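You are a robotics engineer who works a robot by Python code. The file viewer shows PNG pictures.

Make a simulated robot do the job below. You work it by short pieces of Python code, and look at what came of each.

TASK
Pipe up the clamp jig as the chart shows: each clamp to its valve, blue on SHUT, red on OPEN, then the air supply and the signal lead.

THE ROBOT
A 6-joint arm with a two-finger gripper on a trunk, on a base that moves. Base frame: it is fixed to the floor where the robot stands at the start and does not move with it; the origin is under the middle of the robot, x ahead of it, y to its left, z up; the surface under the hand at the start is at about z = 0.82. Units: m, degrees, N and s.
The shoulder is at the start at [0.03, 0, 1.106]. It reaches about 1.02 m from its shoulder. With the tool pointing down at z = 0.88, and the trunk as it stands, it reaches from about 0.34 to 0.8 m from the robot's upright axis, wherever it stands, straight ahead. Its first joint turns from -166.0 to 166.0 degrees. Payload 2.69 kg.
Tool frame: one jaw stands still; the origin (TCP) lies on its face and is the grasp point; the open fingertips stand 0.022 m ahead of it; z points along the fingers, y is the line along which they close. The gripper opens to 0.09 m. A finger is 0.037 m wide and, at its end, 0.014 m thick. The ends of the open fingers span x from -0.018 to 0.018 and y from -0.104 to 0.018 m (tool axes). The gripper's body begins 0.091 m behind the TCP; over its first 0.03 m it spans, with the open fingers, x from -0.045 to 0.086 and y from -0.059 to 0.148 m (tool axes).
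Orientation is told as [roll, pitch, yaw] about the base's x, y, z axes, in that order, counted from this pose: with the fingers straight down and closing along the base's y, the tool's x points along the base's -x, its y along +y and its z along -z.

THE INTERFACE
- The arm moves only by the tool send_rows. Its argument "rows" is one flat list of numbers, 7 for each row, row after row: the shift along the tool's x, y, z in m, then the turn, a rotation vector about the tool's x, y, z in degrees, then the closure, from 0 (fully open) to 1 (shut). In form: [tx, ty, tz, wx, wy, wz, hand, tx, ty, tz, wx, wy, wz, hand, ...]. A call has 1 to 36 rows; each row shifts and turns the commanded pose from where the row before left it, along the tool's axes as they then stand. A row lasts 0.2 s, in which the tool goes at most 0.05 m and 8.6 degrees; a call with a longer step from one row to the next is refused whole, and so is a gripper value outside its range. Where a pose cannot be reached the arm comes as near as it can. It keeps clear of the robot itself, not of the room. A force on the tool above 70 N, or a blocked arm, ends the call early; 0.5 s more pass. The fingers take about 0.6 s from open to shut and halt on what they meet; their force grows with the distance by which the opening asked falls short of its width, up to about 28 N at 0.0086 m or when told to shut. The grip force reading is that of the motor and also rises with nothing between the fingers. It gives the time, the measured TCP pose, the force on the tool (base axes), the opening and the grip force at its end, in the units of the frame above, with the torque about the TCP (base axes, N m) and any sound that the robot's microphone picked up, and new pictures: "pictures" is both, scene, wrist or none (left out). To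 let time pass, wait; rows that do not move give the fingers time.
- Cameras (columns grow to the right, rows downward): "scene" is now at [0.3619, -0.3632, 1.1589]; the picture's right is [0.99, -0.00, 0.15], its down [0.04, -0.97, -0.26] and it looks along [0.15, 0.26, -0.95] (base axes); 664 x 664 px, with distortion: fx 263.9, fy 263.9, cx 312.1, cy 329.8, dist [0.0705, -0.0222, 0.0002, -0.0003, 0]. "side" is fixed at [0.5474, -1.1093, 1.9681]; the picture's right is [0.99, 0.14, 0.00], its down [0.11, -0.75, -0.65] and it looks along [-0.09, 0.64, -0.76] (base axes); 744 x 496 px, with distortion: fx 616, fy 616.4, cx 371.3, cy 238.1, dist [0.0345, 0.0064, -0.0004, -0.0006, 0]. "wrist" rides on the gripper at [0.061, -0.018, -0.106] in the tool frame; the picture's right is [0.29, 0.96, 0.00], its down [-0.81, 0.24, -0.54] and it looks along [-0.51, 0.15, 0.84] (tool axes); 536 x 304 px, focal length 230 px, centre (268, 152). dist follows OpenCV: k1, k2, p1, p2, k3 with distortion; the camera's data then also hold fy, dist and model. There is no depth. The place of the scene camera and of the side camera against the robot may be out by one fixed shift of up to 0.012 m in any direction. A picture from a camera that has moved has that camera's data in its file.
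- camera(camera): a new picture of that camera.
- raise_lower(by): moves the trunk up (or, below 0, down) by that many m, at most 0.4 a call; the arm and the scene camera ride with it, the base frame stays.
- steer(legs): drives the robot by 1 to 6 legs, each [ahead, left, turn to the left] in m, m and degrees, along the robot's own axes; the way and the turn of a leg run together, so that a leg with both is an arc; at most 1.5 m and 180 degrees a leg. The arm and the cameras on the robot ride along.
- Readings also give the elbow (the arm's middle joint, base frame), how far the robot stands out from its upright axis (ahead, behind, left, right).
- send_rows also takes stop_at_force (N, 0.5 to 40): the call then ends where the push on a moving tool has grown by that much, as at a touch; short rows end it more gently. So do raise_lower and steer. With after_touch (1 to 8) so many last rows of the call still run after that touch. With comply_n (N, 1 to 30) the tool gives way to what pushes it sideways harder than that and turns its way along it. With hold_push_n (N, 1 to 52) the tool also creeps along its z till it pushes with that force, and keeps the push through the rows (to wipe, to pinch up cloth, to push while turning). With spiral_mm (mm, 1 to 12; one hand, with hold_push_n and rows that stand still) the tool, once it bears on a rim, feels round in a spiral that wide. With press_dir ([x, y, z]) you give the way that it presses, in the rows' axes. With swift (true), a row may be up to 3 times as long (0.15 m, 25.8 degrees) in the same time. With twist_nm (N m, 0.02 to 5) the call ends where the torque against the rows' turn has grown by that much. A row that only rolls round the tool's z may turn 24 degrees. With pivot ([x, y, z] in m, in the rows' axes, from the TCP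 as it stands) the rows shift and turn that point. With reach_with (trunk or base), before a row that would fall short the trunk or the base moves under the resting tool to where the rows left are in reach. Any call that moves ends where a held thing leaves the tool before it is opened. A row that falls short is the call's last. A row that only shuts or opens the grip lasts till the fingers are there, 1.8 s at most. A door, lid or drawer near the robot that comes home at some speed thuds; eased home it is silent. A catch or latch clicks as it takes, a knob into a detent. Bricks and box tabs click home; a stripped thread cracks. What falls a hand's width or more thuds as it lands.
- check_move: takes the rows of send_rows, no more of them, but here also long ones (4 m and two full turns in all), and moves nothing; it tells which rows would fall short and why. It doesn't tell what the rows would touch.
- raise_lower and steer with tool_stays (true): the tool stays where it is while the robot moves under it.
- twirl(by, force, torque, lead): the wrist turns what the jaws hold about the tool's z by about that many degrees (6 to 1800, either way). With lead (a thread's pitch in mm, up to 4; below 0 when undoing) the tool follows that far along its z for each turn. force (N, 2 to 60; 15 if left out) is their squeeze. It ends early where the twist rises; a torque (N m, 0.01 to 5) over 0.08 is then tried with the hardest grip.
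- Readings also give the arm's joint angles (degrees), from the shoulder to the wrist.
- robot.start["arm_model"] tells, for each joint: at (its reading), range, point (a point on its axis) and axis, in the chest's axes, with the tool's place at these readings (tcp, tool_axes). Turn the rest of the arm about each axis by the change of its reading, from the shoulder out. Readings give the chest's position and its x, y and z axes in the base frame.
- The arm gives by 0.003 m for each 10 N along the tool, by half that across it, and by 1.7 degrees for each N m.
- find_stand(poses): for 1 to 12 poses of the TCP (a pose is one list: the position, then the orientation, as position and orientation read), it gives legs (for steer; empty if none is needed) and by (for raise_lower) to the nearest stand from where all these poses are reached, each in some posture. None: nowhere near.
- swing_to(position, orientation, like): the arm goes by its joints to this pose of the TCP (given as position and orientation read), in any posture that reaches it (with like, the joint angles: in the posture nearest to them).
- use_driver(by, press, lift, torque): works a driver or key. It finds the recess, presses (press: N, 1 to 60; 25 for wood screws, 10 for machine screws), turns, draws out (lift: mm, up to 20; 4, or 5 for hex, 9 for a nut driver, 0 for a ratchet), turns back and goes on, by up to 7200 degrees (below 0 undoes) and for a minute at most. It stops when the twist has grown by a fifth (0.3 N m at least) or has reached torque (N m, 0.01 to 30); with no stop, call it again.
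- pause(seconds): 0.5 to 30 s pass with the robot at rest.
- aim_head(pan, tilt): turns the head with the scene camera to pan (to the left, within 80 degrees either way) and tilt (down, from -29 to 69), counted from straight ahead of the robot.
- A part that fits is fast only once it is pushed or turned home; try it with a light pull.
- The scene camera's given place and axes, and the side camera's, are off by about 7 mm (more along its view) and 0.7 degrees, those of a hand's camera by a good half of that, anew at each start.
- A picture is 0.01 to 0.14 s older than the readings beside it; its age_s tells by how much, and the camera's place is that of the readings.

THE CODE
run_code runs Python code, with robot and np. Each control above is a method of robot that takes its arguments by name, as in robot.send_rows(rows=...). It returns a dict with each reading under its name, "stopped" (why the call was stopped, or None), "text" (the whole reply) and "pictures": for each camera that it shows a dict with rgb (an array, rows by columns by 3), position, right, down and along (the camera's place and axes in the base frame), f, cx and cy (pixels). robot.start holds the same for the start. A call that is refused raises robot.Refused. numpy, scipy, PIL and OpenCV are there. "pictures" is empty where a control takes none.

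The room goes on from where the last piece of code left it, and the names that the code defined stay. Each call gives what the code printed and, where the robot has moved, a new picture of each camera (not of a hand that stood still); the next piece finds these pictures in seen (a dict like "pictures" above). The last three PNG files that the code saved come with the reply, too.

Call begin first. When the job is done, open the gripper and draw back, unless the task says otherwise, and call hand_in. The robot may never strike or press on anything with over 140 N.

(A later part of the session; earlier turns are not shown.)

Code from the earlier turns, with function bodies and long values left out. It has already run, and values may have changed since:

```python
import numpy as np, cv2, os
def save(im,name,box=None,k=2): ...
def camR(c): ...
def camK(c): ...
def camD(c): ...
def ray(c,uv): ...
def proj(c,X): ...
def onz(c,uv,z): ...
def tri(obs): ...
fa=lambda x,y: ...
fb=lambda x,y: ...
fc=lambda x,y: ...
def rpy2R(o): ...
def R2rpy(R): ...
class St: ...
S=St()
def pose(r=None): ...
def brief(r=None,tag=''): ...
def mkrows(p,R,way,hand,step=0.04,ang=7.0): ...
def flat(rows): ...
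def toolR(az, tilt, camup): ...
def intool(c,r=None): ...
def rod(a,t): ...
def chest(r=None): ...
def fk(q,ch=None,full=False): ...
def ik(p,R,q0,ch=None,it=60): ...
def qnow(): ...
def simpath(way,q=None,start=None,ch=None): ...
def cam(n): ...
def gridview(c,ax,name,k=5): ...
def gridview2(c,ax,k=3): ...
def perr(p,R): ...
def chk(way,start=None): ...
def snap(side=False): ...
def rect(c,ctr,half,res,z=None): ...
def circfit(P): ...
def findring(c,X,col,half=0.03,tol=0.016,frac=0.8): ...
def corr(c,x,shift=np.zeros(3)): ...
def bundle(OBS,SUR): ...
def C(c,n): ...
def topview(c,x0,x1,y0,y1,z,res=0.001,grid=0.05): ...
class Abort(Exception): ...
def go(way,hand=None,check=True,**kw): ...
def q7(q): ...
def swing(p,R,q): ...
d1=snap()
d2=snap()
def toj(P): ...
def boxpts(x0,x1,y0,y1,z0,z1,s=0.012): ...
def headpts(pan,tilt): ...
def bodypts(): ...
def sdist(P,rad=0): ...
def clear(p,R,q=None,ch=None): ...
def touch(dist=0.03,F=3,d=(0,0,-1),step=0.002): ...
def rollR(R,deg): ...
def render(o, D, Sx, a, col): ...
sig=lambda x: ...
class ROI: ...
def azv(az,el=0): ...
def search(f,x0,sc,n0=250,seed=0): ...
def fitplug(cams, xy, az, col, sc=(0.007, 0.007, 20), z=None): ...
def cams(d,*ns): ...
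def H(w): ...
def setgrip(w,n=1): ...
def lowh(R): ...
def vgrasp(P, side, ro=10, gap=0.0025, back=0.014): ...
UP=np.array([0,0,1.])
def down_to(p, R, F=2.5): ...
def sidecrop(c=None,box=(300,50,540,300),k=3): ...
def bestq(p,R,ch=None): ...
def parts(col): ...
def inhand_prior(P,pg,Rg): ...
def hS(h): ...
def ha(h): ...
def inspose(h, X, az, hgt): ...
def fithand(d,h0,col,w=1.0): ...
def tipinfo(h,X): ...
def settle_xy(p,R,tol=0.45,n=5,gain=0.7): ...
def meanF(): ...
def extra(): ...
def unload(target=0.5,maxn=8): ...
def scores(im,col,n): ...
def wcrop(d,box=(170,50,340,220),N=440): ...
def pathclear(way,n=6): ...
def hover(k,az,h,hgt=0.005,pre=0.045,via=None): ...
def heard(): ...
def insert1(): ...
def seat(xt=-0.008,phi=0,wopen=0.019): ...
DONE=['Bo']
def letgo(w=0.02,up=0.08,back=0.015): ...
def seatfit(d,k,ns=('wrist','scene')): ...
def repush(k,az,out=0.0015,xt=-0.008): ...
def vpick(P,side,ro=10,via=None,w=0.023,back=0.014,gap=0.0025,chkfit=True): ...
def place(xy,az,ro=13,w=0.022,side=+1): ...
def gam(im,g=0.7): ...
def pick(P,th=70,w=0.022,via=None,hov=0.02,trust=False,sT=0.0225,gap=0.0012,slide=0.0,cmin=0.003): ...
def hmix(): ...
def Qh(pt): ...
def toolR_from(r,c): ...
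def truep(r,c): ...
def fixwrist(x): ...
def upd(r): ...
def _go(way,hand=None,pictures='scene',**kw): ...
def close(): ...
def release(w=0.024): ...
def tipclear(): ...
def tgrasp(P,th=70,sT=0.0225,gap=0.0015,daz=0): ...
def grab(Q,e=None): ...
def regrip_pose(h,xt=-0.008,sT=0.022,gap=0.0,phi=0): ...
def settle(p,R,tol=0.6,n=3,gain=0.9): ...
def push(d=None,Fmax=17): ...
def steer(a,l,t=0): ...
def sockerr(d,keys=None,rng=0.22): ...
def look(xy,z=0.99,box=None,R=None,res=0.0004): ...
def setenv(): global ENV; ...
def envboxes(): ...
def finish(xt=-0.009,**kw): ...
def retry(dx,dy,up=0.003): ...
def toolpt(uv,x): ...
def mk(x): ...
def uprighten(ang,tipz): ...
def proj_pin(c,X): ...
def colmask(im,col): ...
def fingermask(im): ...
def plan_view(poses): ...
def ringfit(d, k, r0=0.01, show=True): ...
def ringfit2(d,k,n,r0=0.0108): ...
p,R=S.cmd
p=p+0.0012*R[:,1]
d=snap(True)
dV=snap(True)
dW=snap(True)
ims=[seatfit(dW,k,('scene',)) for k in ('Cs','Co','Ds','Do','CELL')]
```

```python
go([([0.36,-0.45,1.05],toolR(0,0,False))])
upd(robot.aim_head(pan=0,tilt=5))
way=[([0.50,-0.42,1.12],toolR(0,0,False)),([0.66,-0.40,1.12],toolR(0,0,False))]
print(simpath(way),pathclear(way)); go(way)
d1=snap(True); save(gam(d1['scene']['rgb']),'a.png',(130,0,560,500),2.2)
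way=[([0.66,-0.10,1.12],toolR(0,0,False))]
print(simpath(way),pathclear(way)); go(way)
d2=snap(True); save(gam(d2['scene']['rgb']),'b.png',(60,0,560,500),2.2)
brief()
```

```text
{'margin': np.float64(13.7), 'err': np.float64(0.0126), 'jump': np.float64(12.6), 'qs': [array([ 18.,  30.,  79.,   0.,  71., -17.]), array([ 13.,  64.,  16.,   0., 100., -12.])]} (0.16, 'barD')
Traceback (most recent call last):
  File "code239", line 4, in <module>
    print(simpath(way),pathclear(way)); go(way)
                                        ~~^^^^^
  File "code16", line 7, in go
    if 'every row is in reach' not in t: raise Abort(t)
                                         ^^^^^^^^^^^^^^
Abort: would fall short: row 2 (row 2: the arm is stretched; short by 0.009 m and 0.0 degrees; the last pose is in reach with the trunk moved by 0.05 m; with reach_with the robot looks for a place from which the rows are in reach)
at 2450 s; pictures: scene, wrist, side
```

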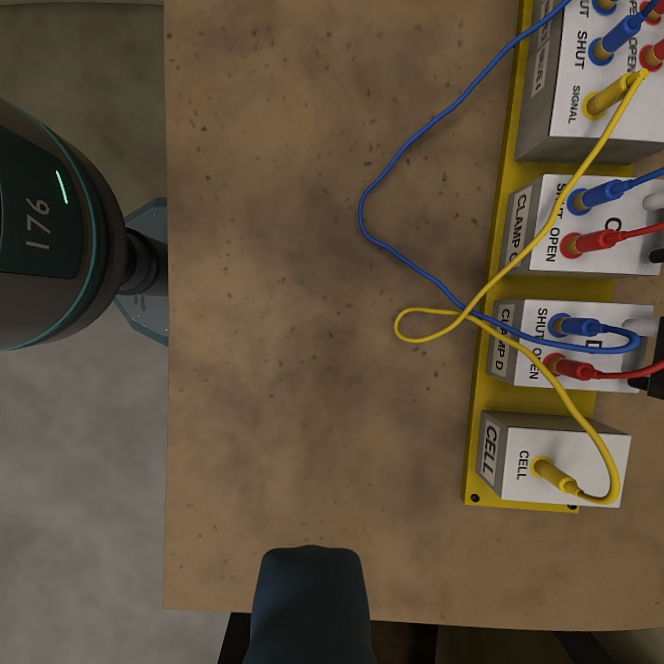

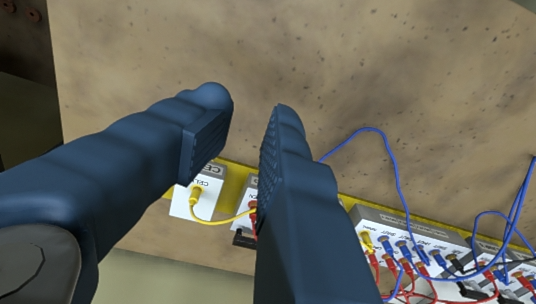

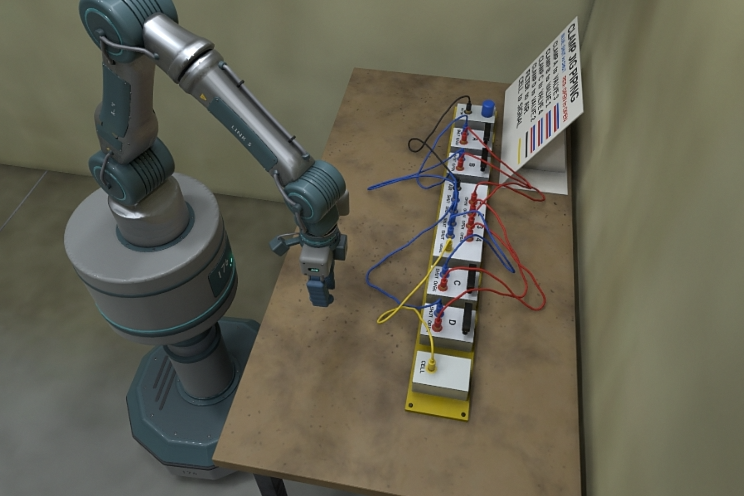

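```python
upd(robot.aim_head(pan=-12,tilt=5))
way=[([0.50,-0.40,1.07],toolR(0,0,False)),([0.62,-0.36,1.06],toolR(0,0,False))]
print(simpath(way),pathclear(way)); go(way)
d1=snap(True); save(gam(d1['scene']['rgb']),'a.png',(130,60,600,560),2.2)
way=[([0.62,-0.20,1.06],toolR(0,0,False)),([0.60,-0.04,1.06],toolR(0,0,False))]
print(simpath(way),pathclear(way)); go(way)
d2=snap(True); save(gam(d2['scene']['rgb']),'b.png',(0,60,600,560),2.2)
brief()
```

```text
{'margin': np.float64(37.9), 'err': np.float64(0.0), 'jump': np.float64(5.7), 'qs': [array([ 16.,  31.,  85.,   0.,  64., -15.]), array([10., 49., 54.,  0., 77., -9.])]} (0.1008, 'barD')
{'margin': np.float64(38.0), 'err': np.float64(0.0), 'jump': np.float64(1.5), 'qs': [array([-3., 47., 58.,  0., 75.,  4.]), array([-16.,  49.,  54.,   0.,  77.,  17.])]} (0.1011, 'barC')
 t 2457.0 p [0.60046, -0.03954, 1.06006] o [-0.036, -0.006, 0.058] F [0.6, -0.8, -0.5] w 0.0204 g 0.0 q [-16.4, 48.3, 0.0, 54.6, -0.1, 76.9, 17.0] 
   >> mean force: [0.06, 0.0, -0.23] | joints allow a turn about the tool's z of: [150.0, -190.0]
at 2457 s; pictures: scene, wrist, side, a.png, b.png
```

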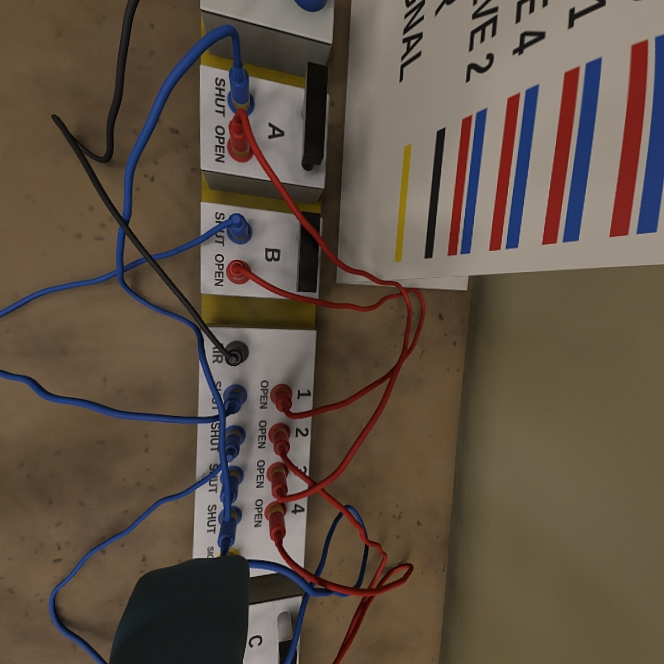

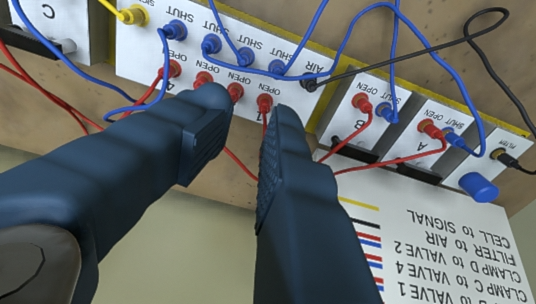

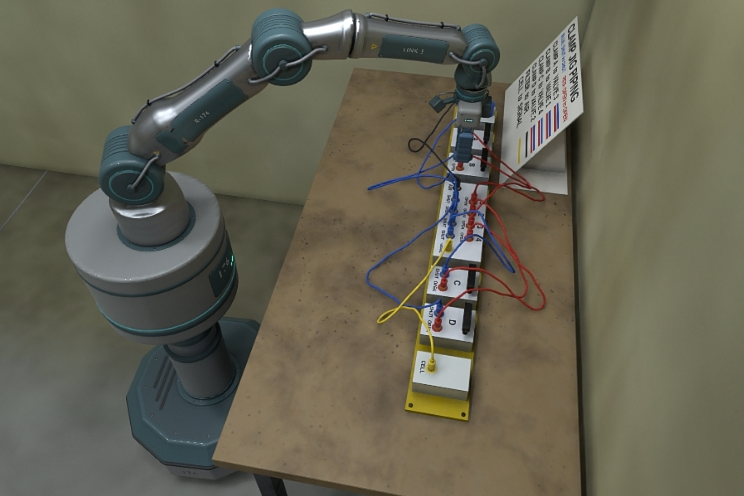

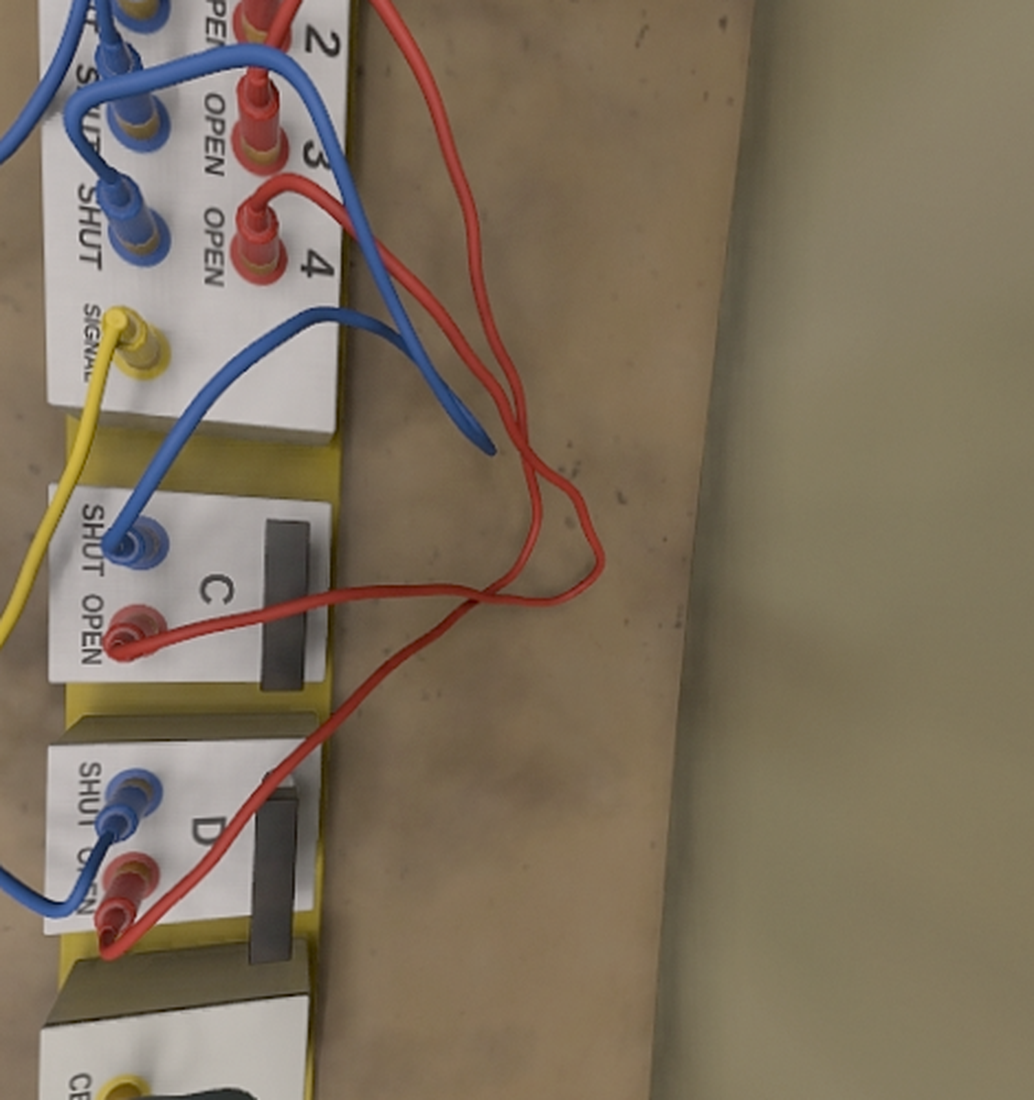

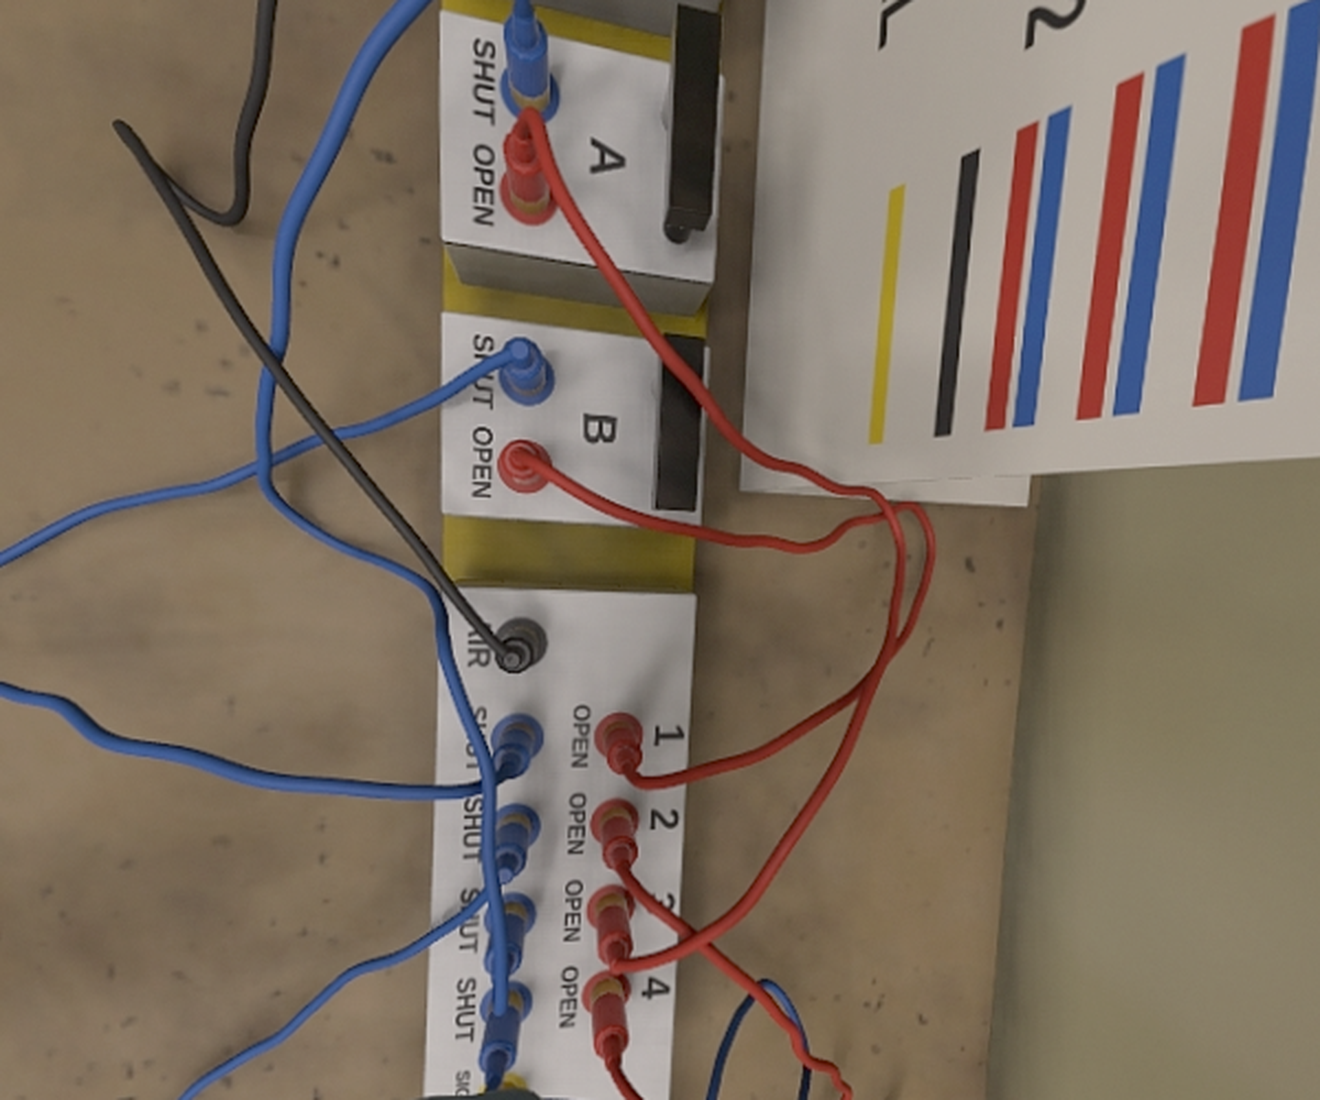

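```python
go([([0.50,-0.10,1.10],toolR(0,0,False)),([0.34,-0.20,1.15],toolR(0,0,False))])
upd(robot.send_rows(rows=[0,0,0,0,0,0,0.0]*2))
upd(robot.aim_head(pan=-40,tilt=5))
r=robot.pause(seconds=5); print(r['text'][:700])
s=robot.camera(camera='side')['pictures']['side']['rgb']; save(s,'a.png',(330,70,570,430),3)
```

```text
clock: 2467.9
position: [0.3404, -0.1994, 1.1502]
orientation: [-0.1, 0.1, 0.0]
force: [-0.2, -0.7, 0.4]
mean force: [0.05, 0.04, -0.05]
wrist_torque: [0.01, 0.0, 0.02]
width: 0.0897
gripper_force: 0.0
joint angles: [-5.8, 3.1, 0.0, 111.5, 0.0, 65.5, 6.3]
elbow: [-0.0142, -0.2383, 1.5082]
trunk travel left (down, up): [-0.175, 0.365]
robot x, y, heading: [-0.1032, -0.2489, 0.5]
stands out: [0.537, 0.27, 0.27, 0.27]
chest position: [-0.1053, -0.2473, 1.1055]
chest axes: [[1.0, 0.0097, -0.002], [-0.0097, 1.0, -0.0002], [0.002, 0.0002, 1.0]]
head pan, tilt: [-39.9, 5.1]
at 2468 s; pictures: scene, wrist, side, a.png
```

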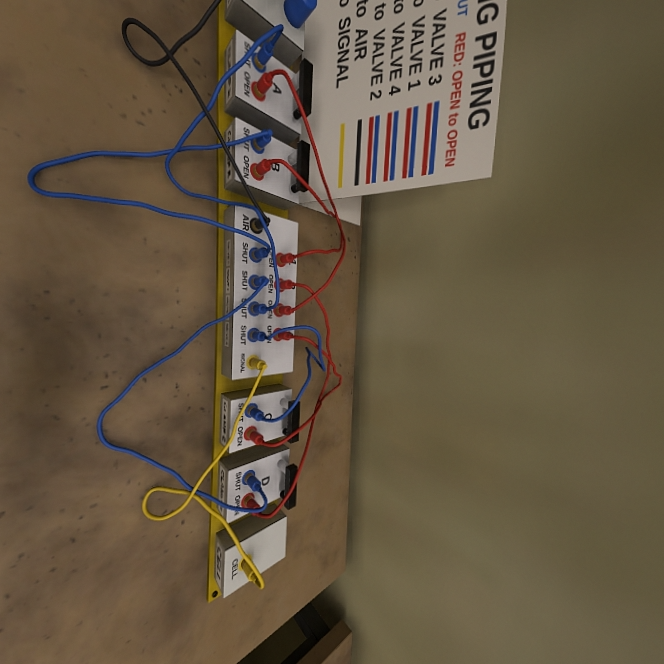

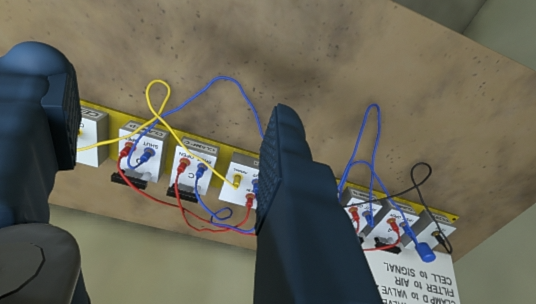

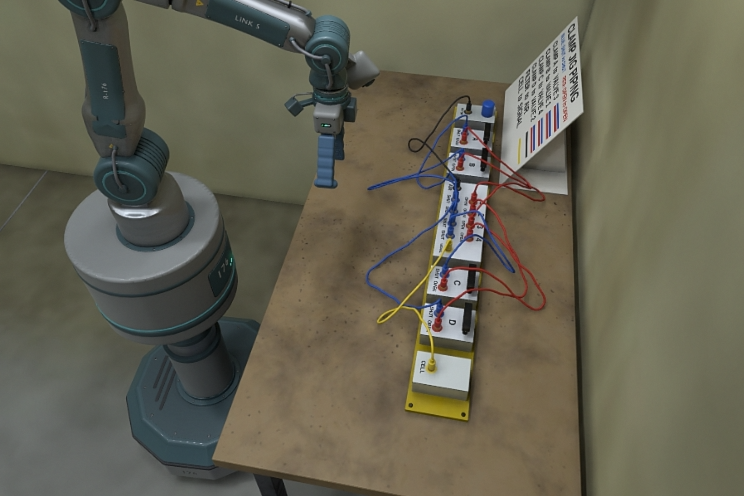

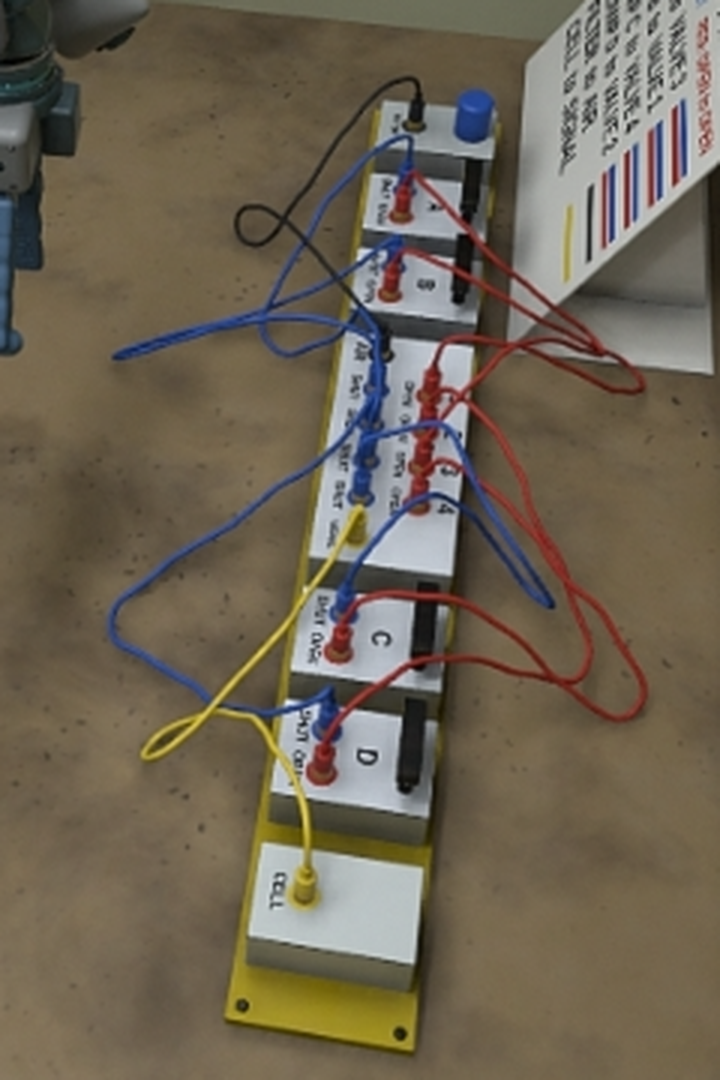

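Request:
hand_in()

```text
Handed in.
```

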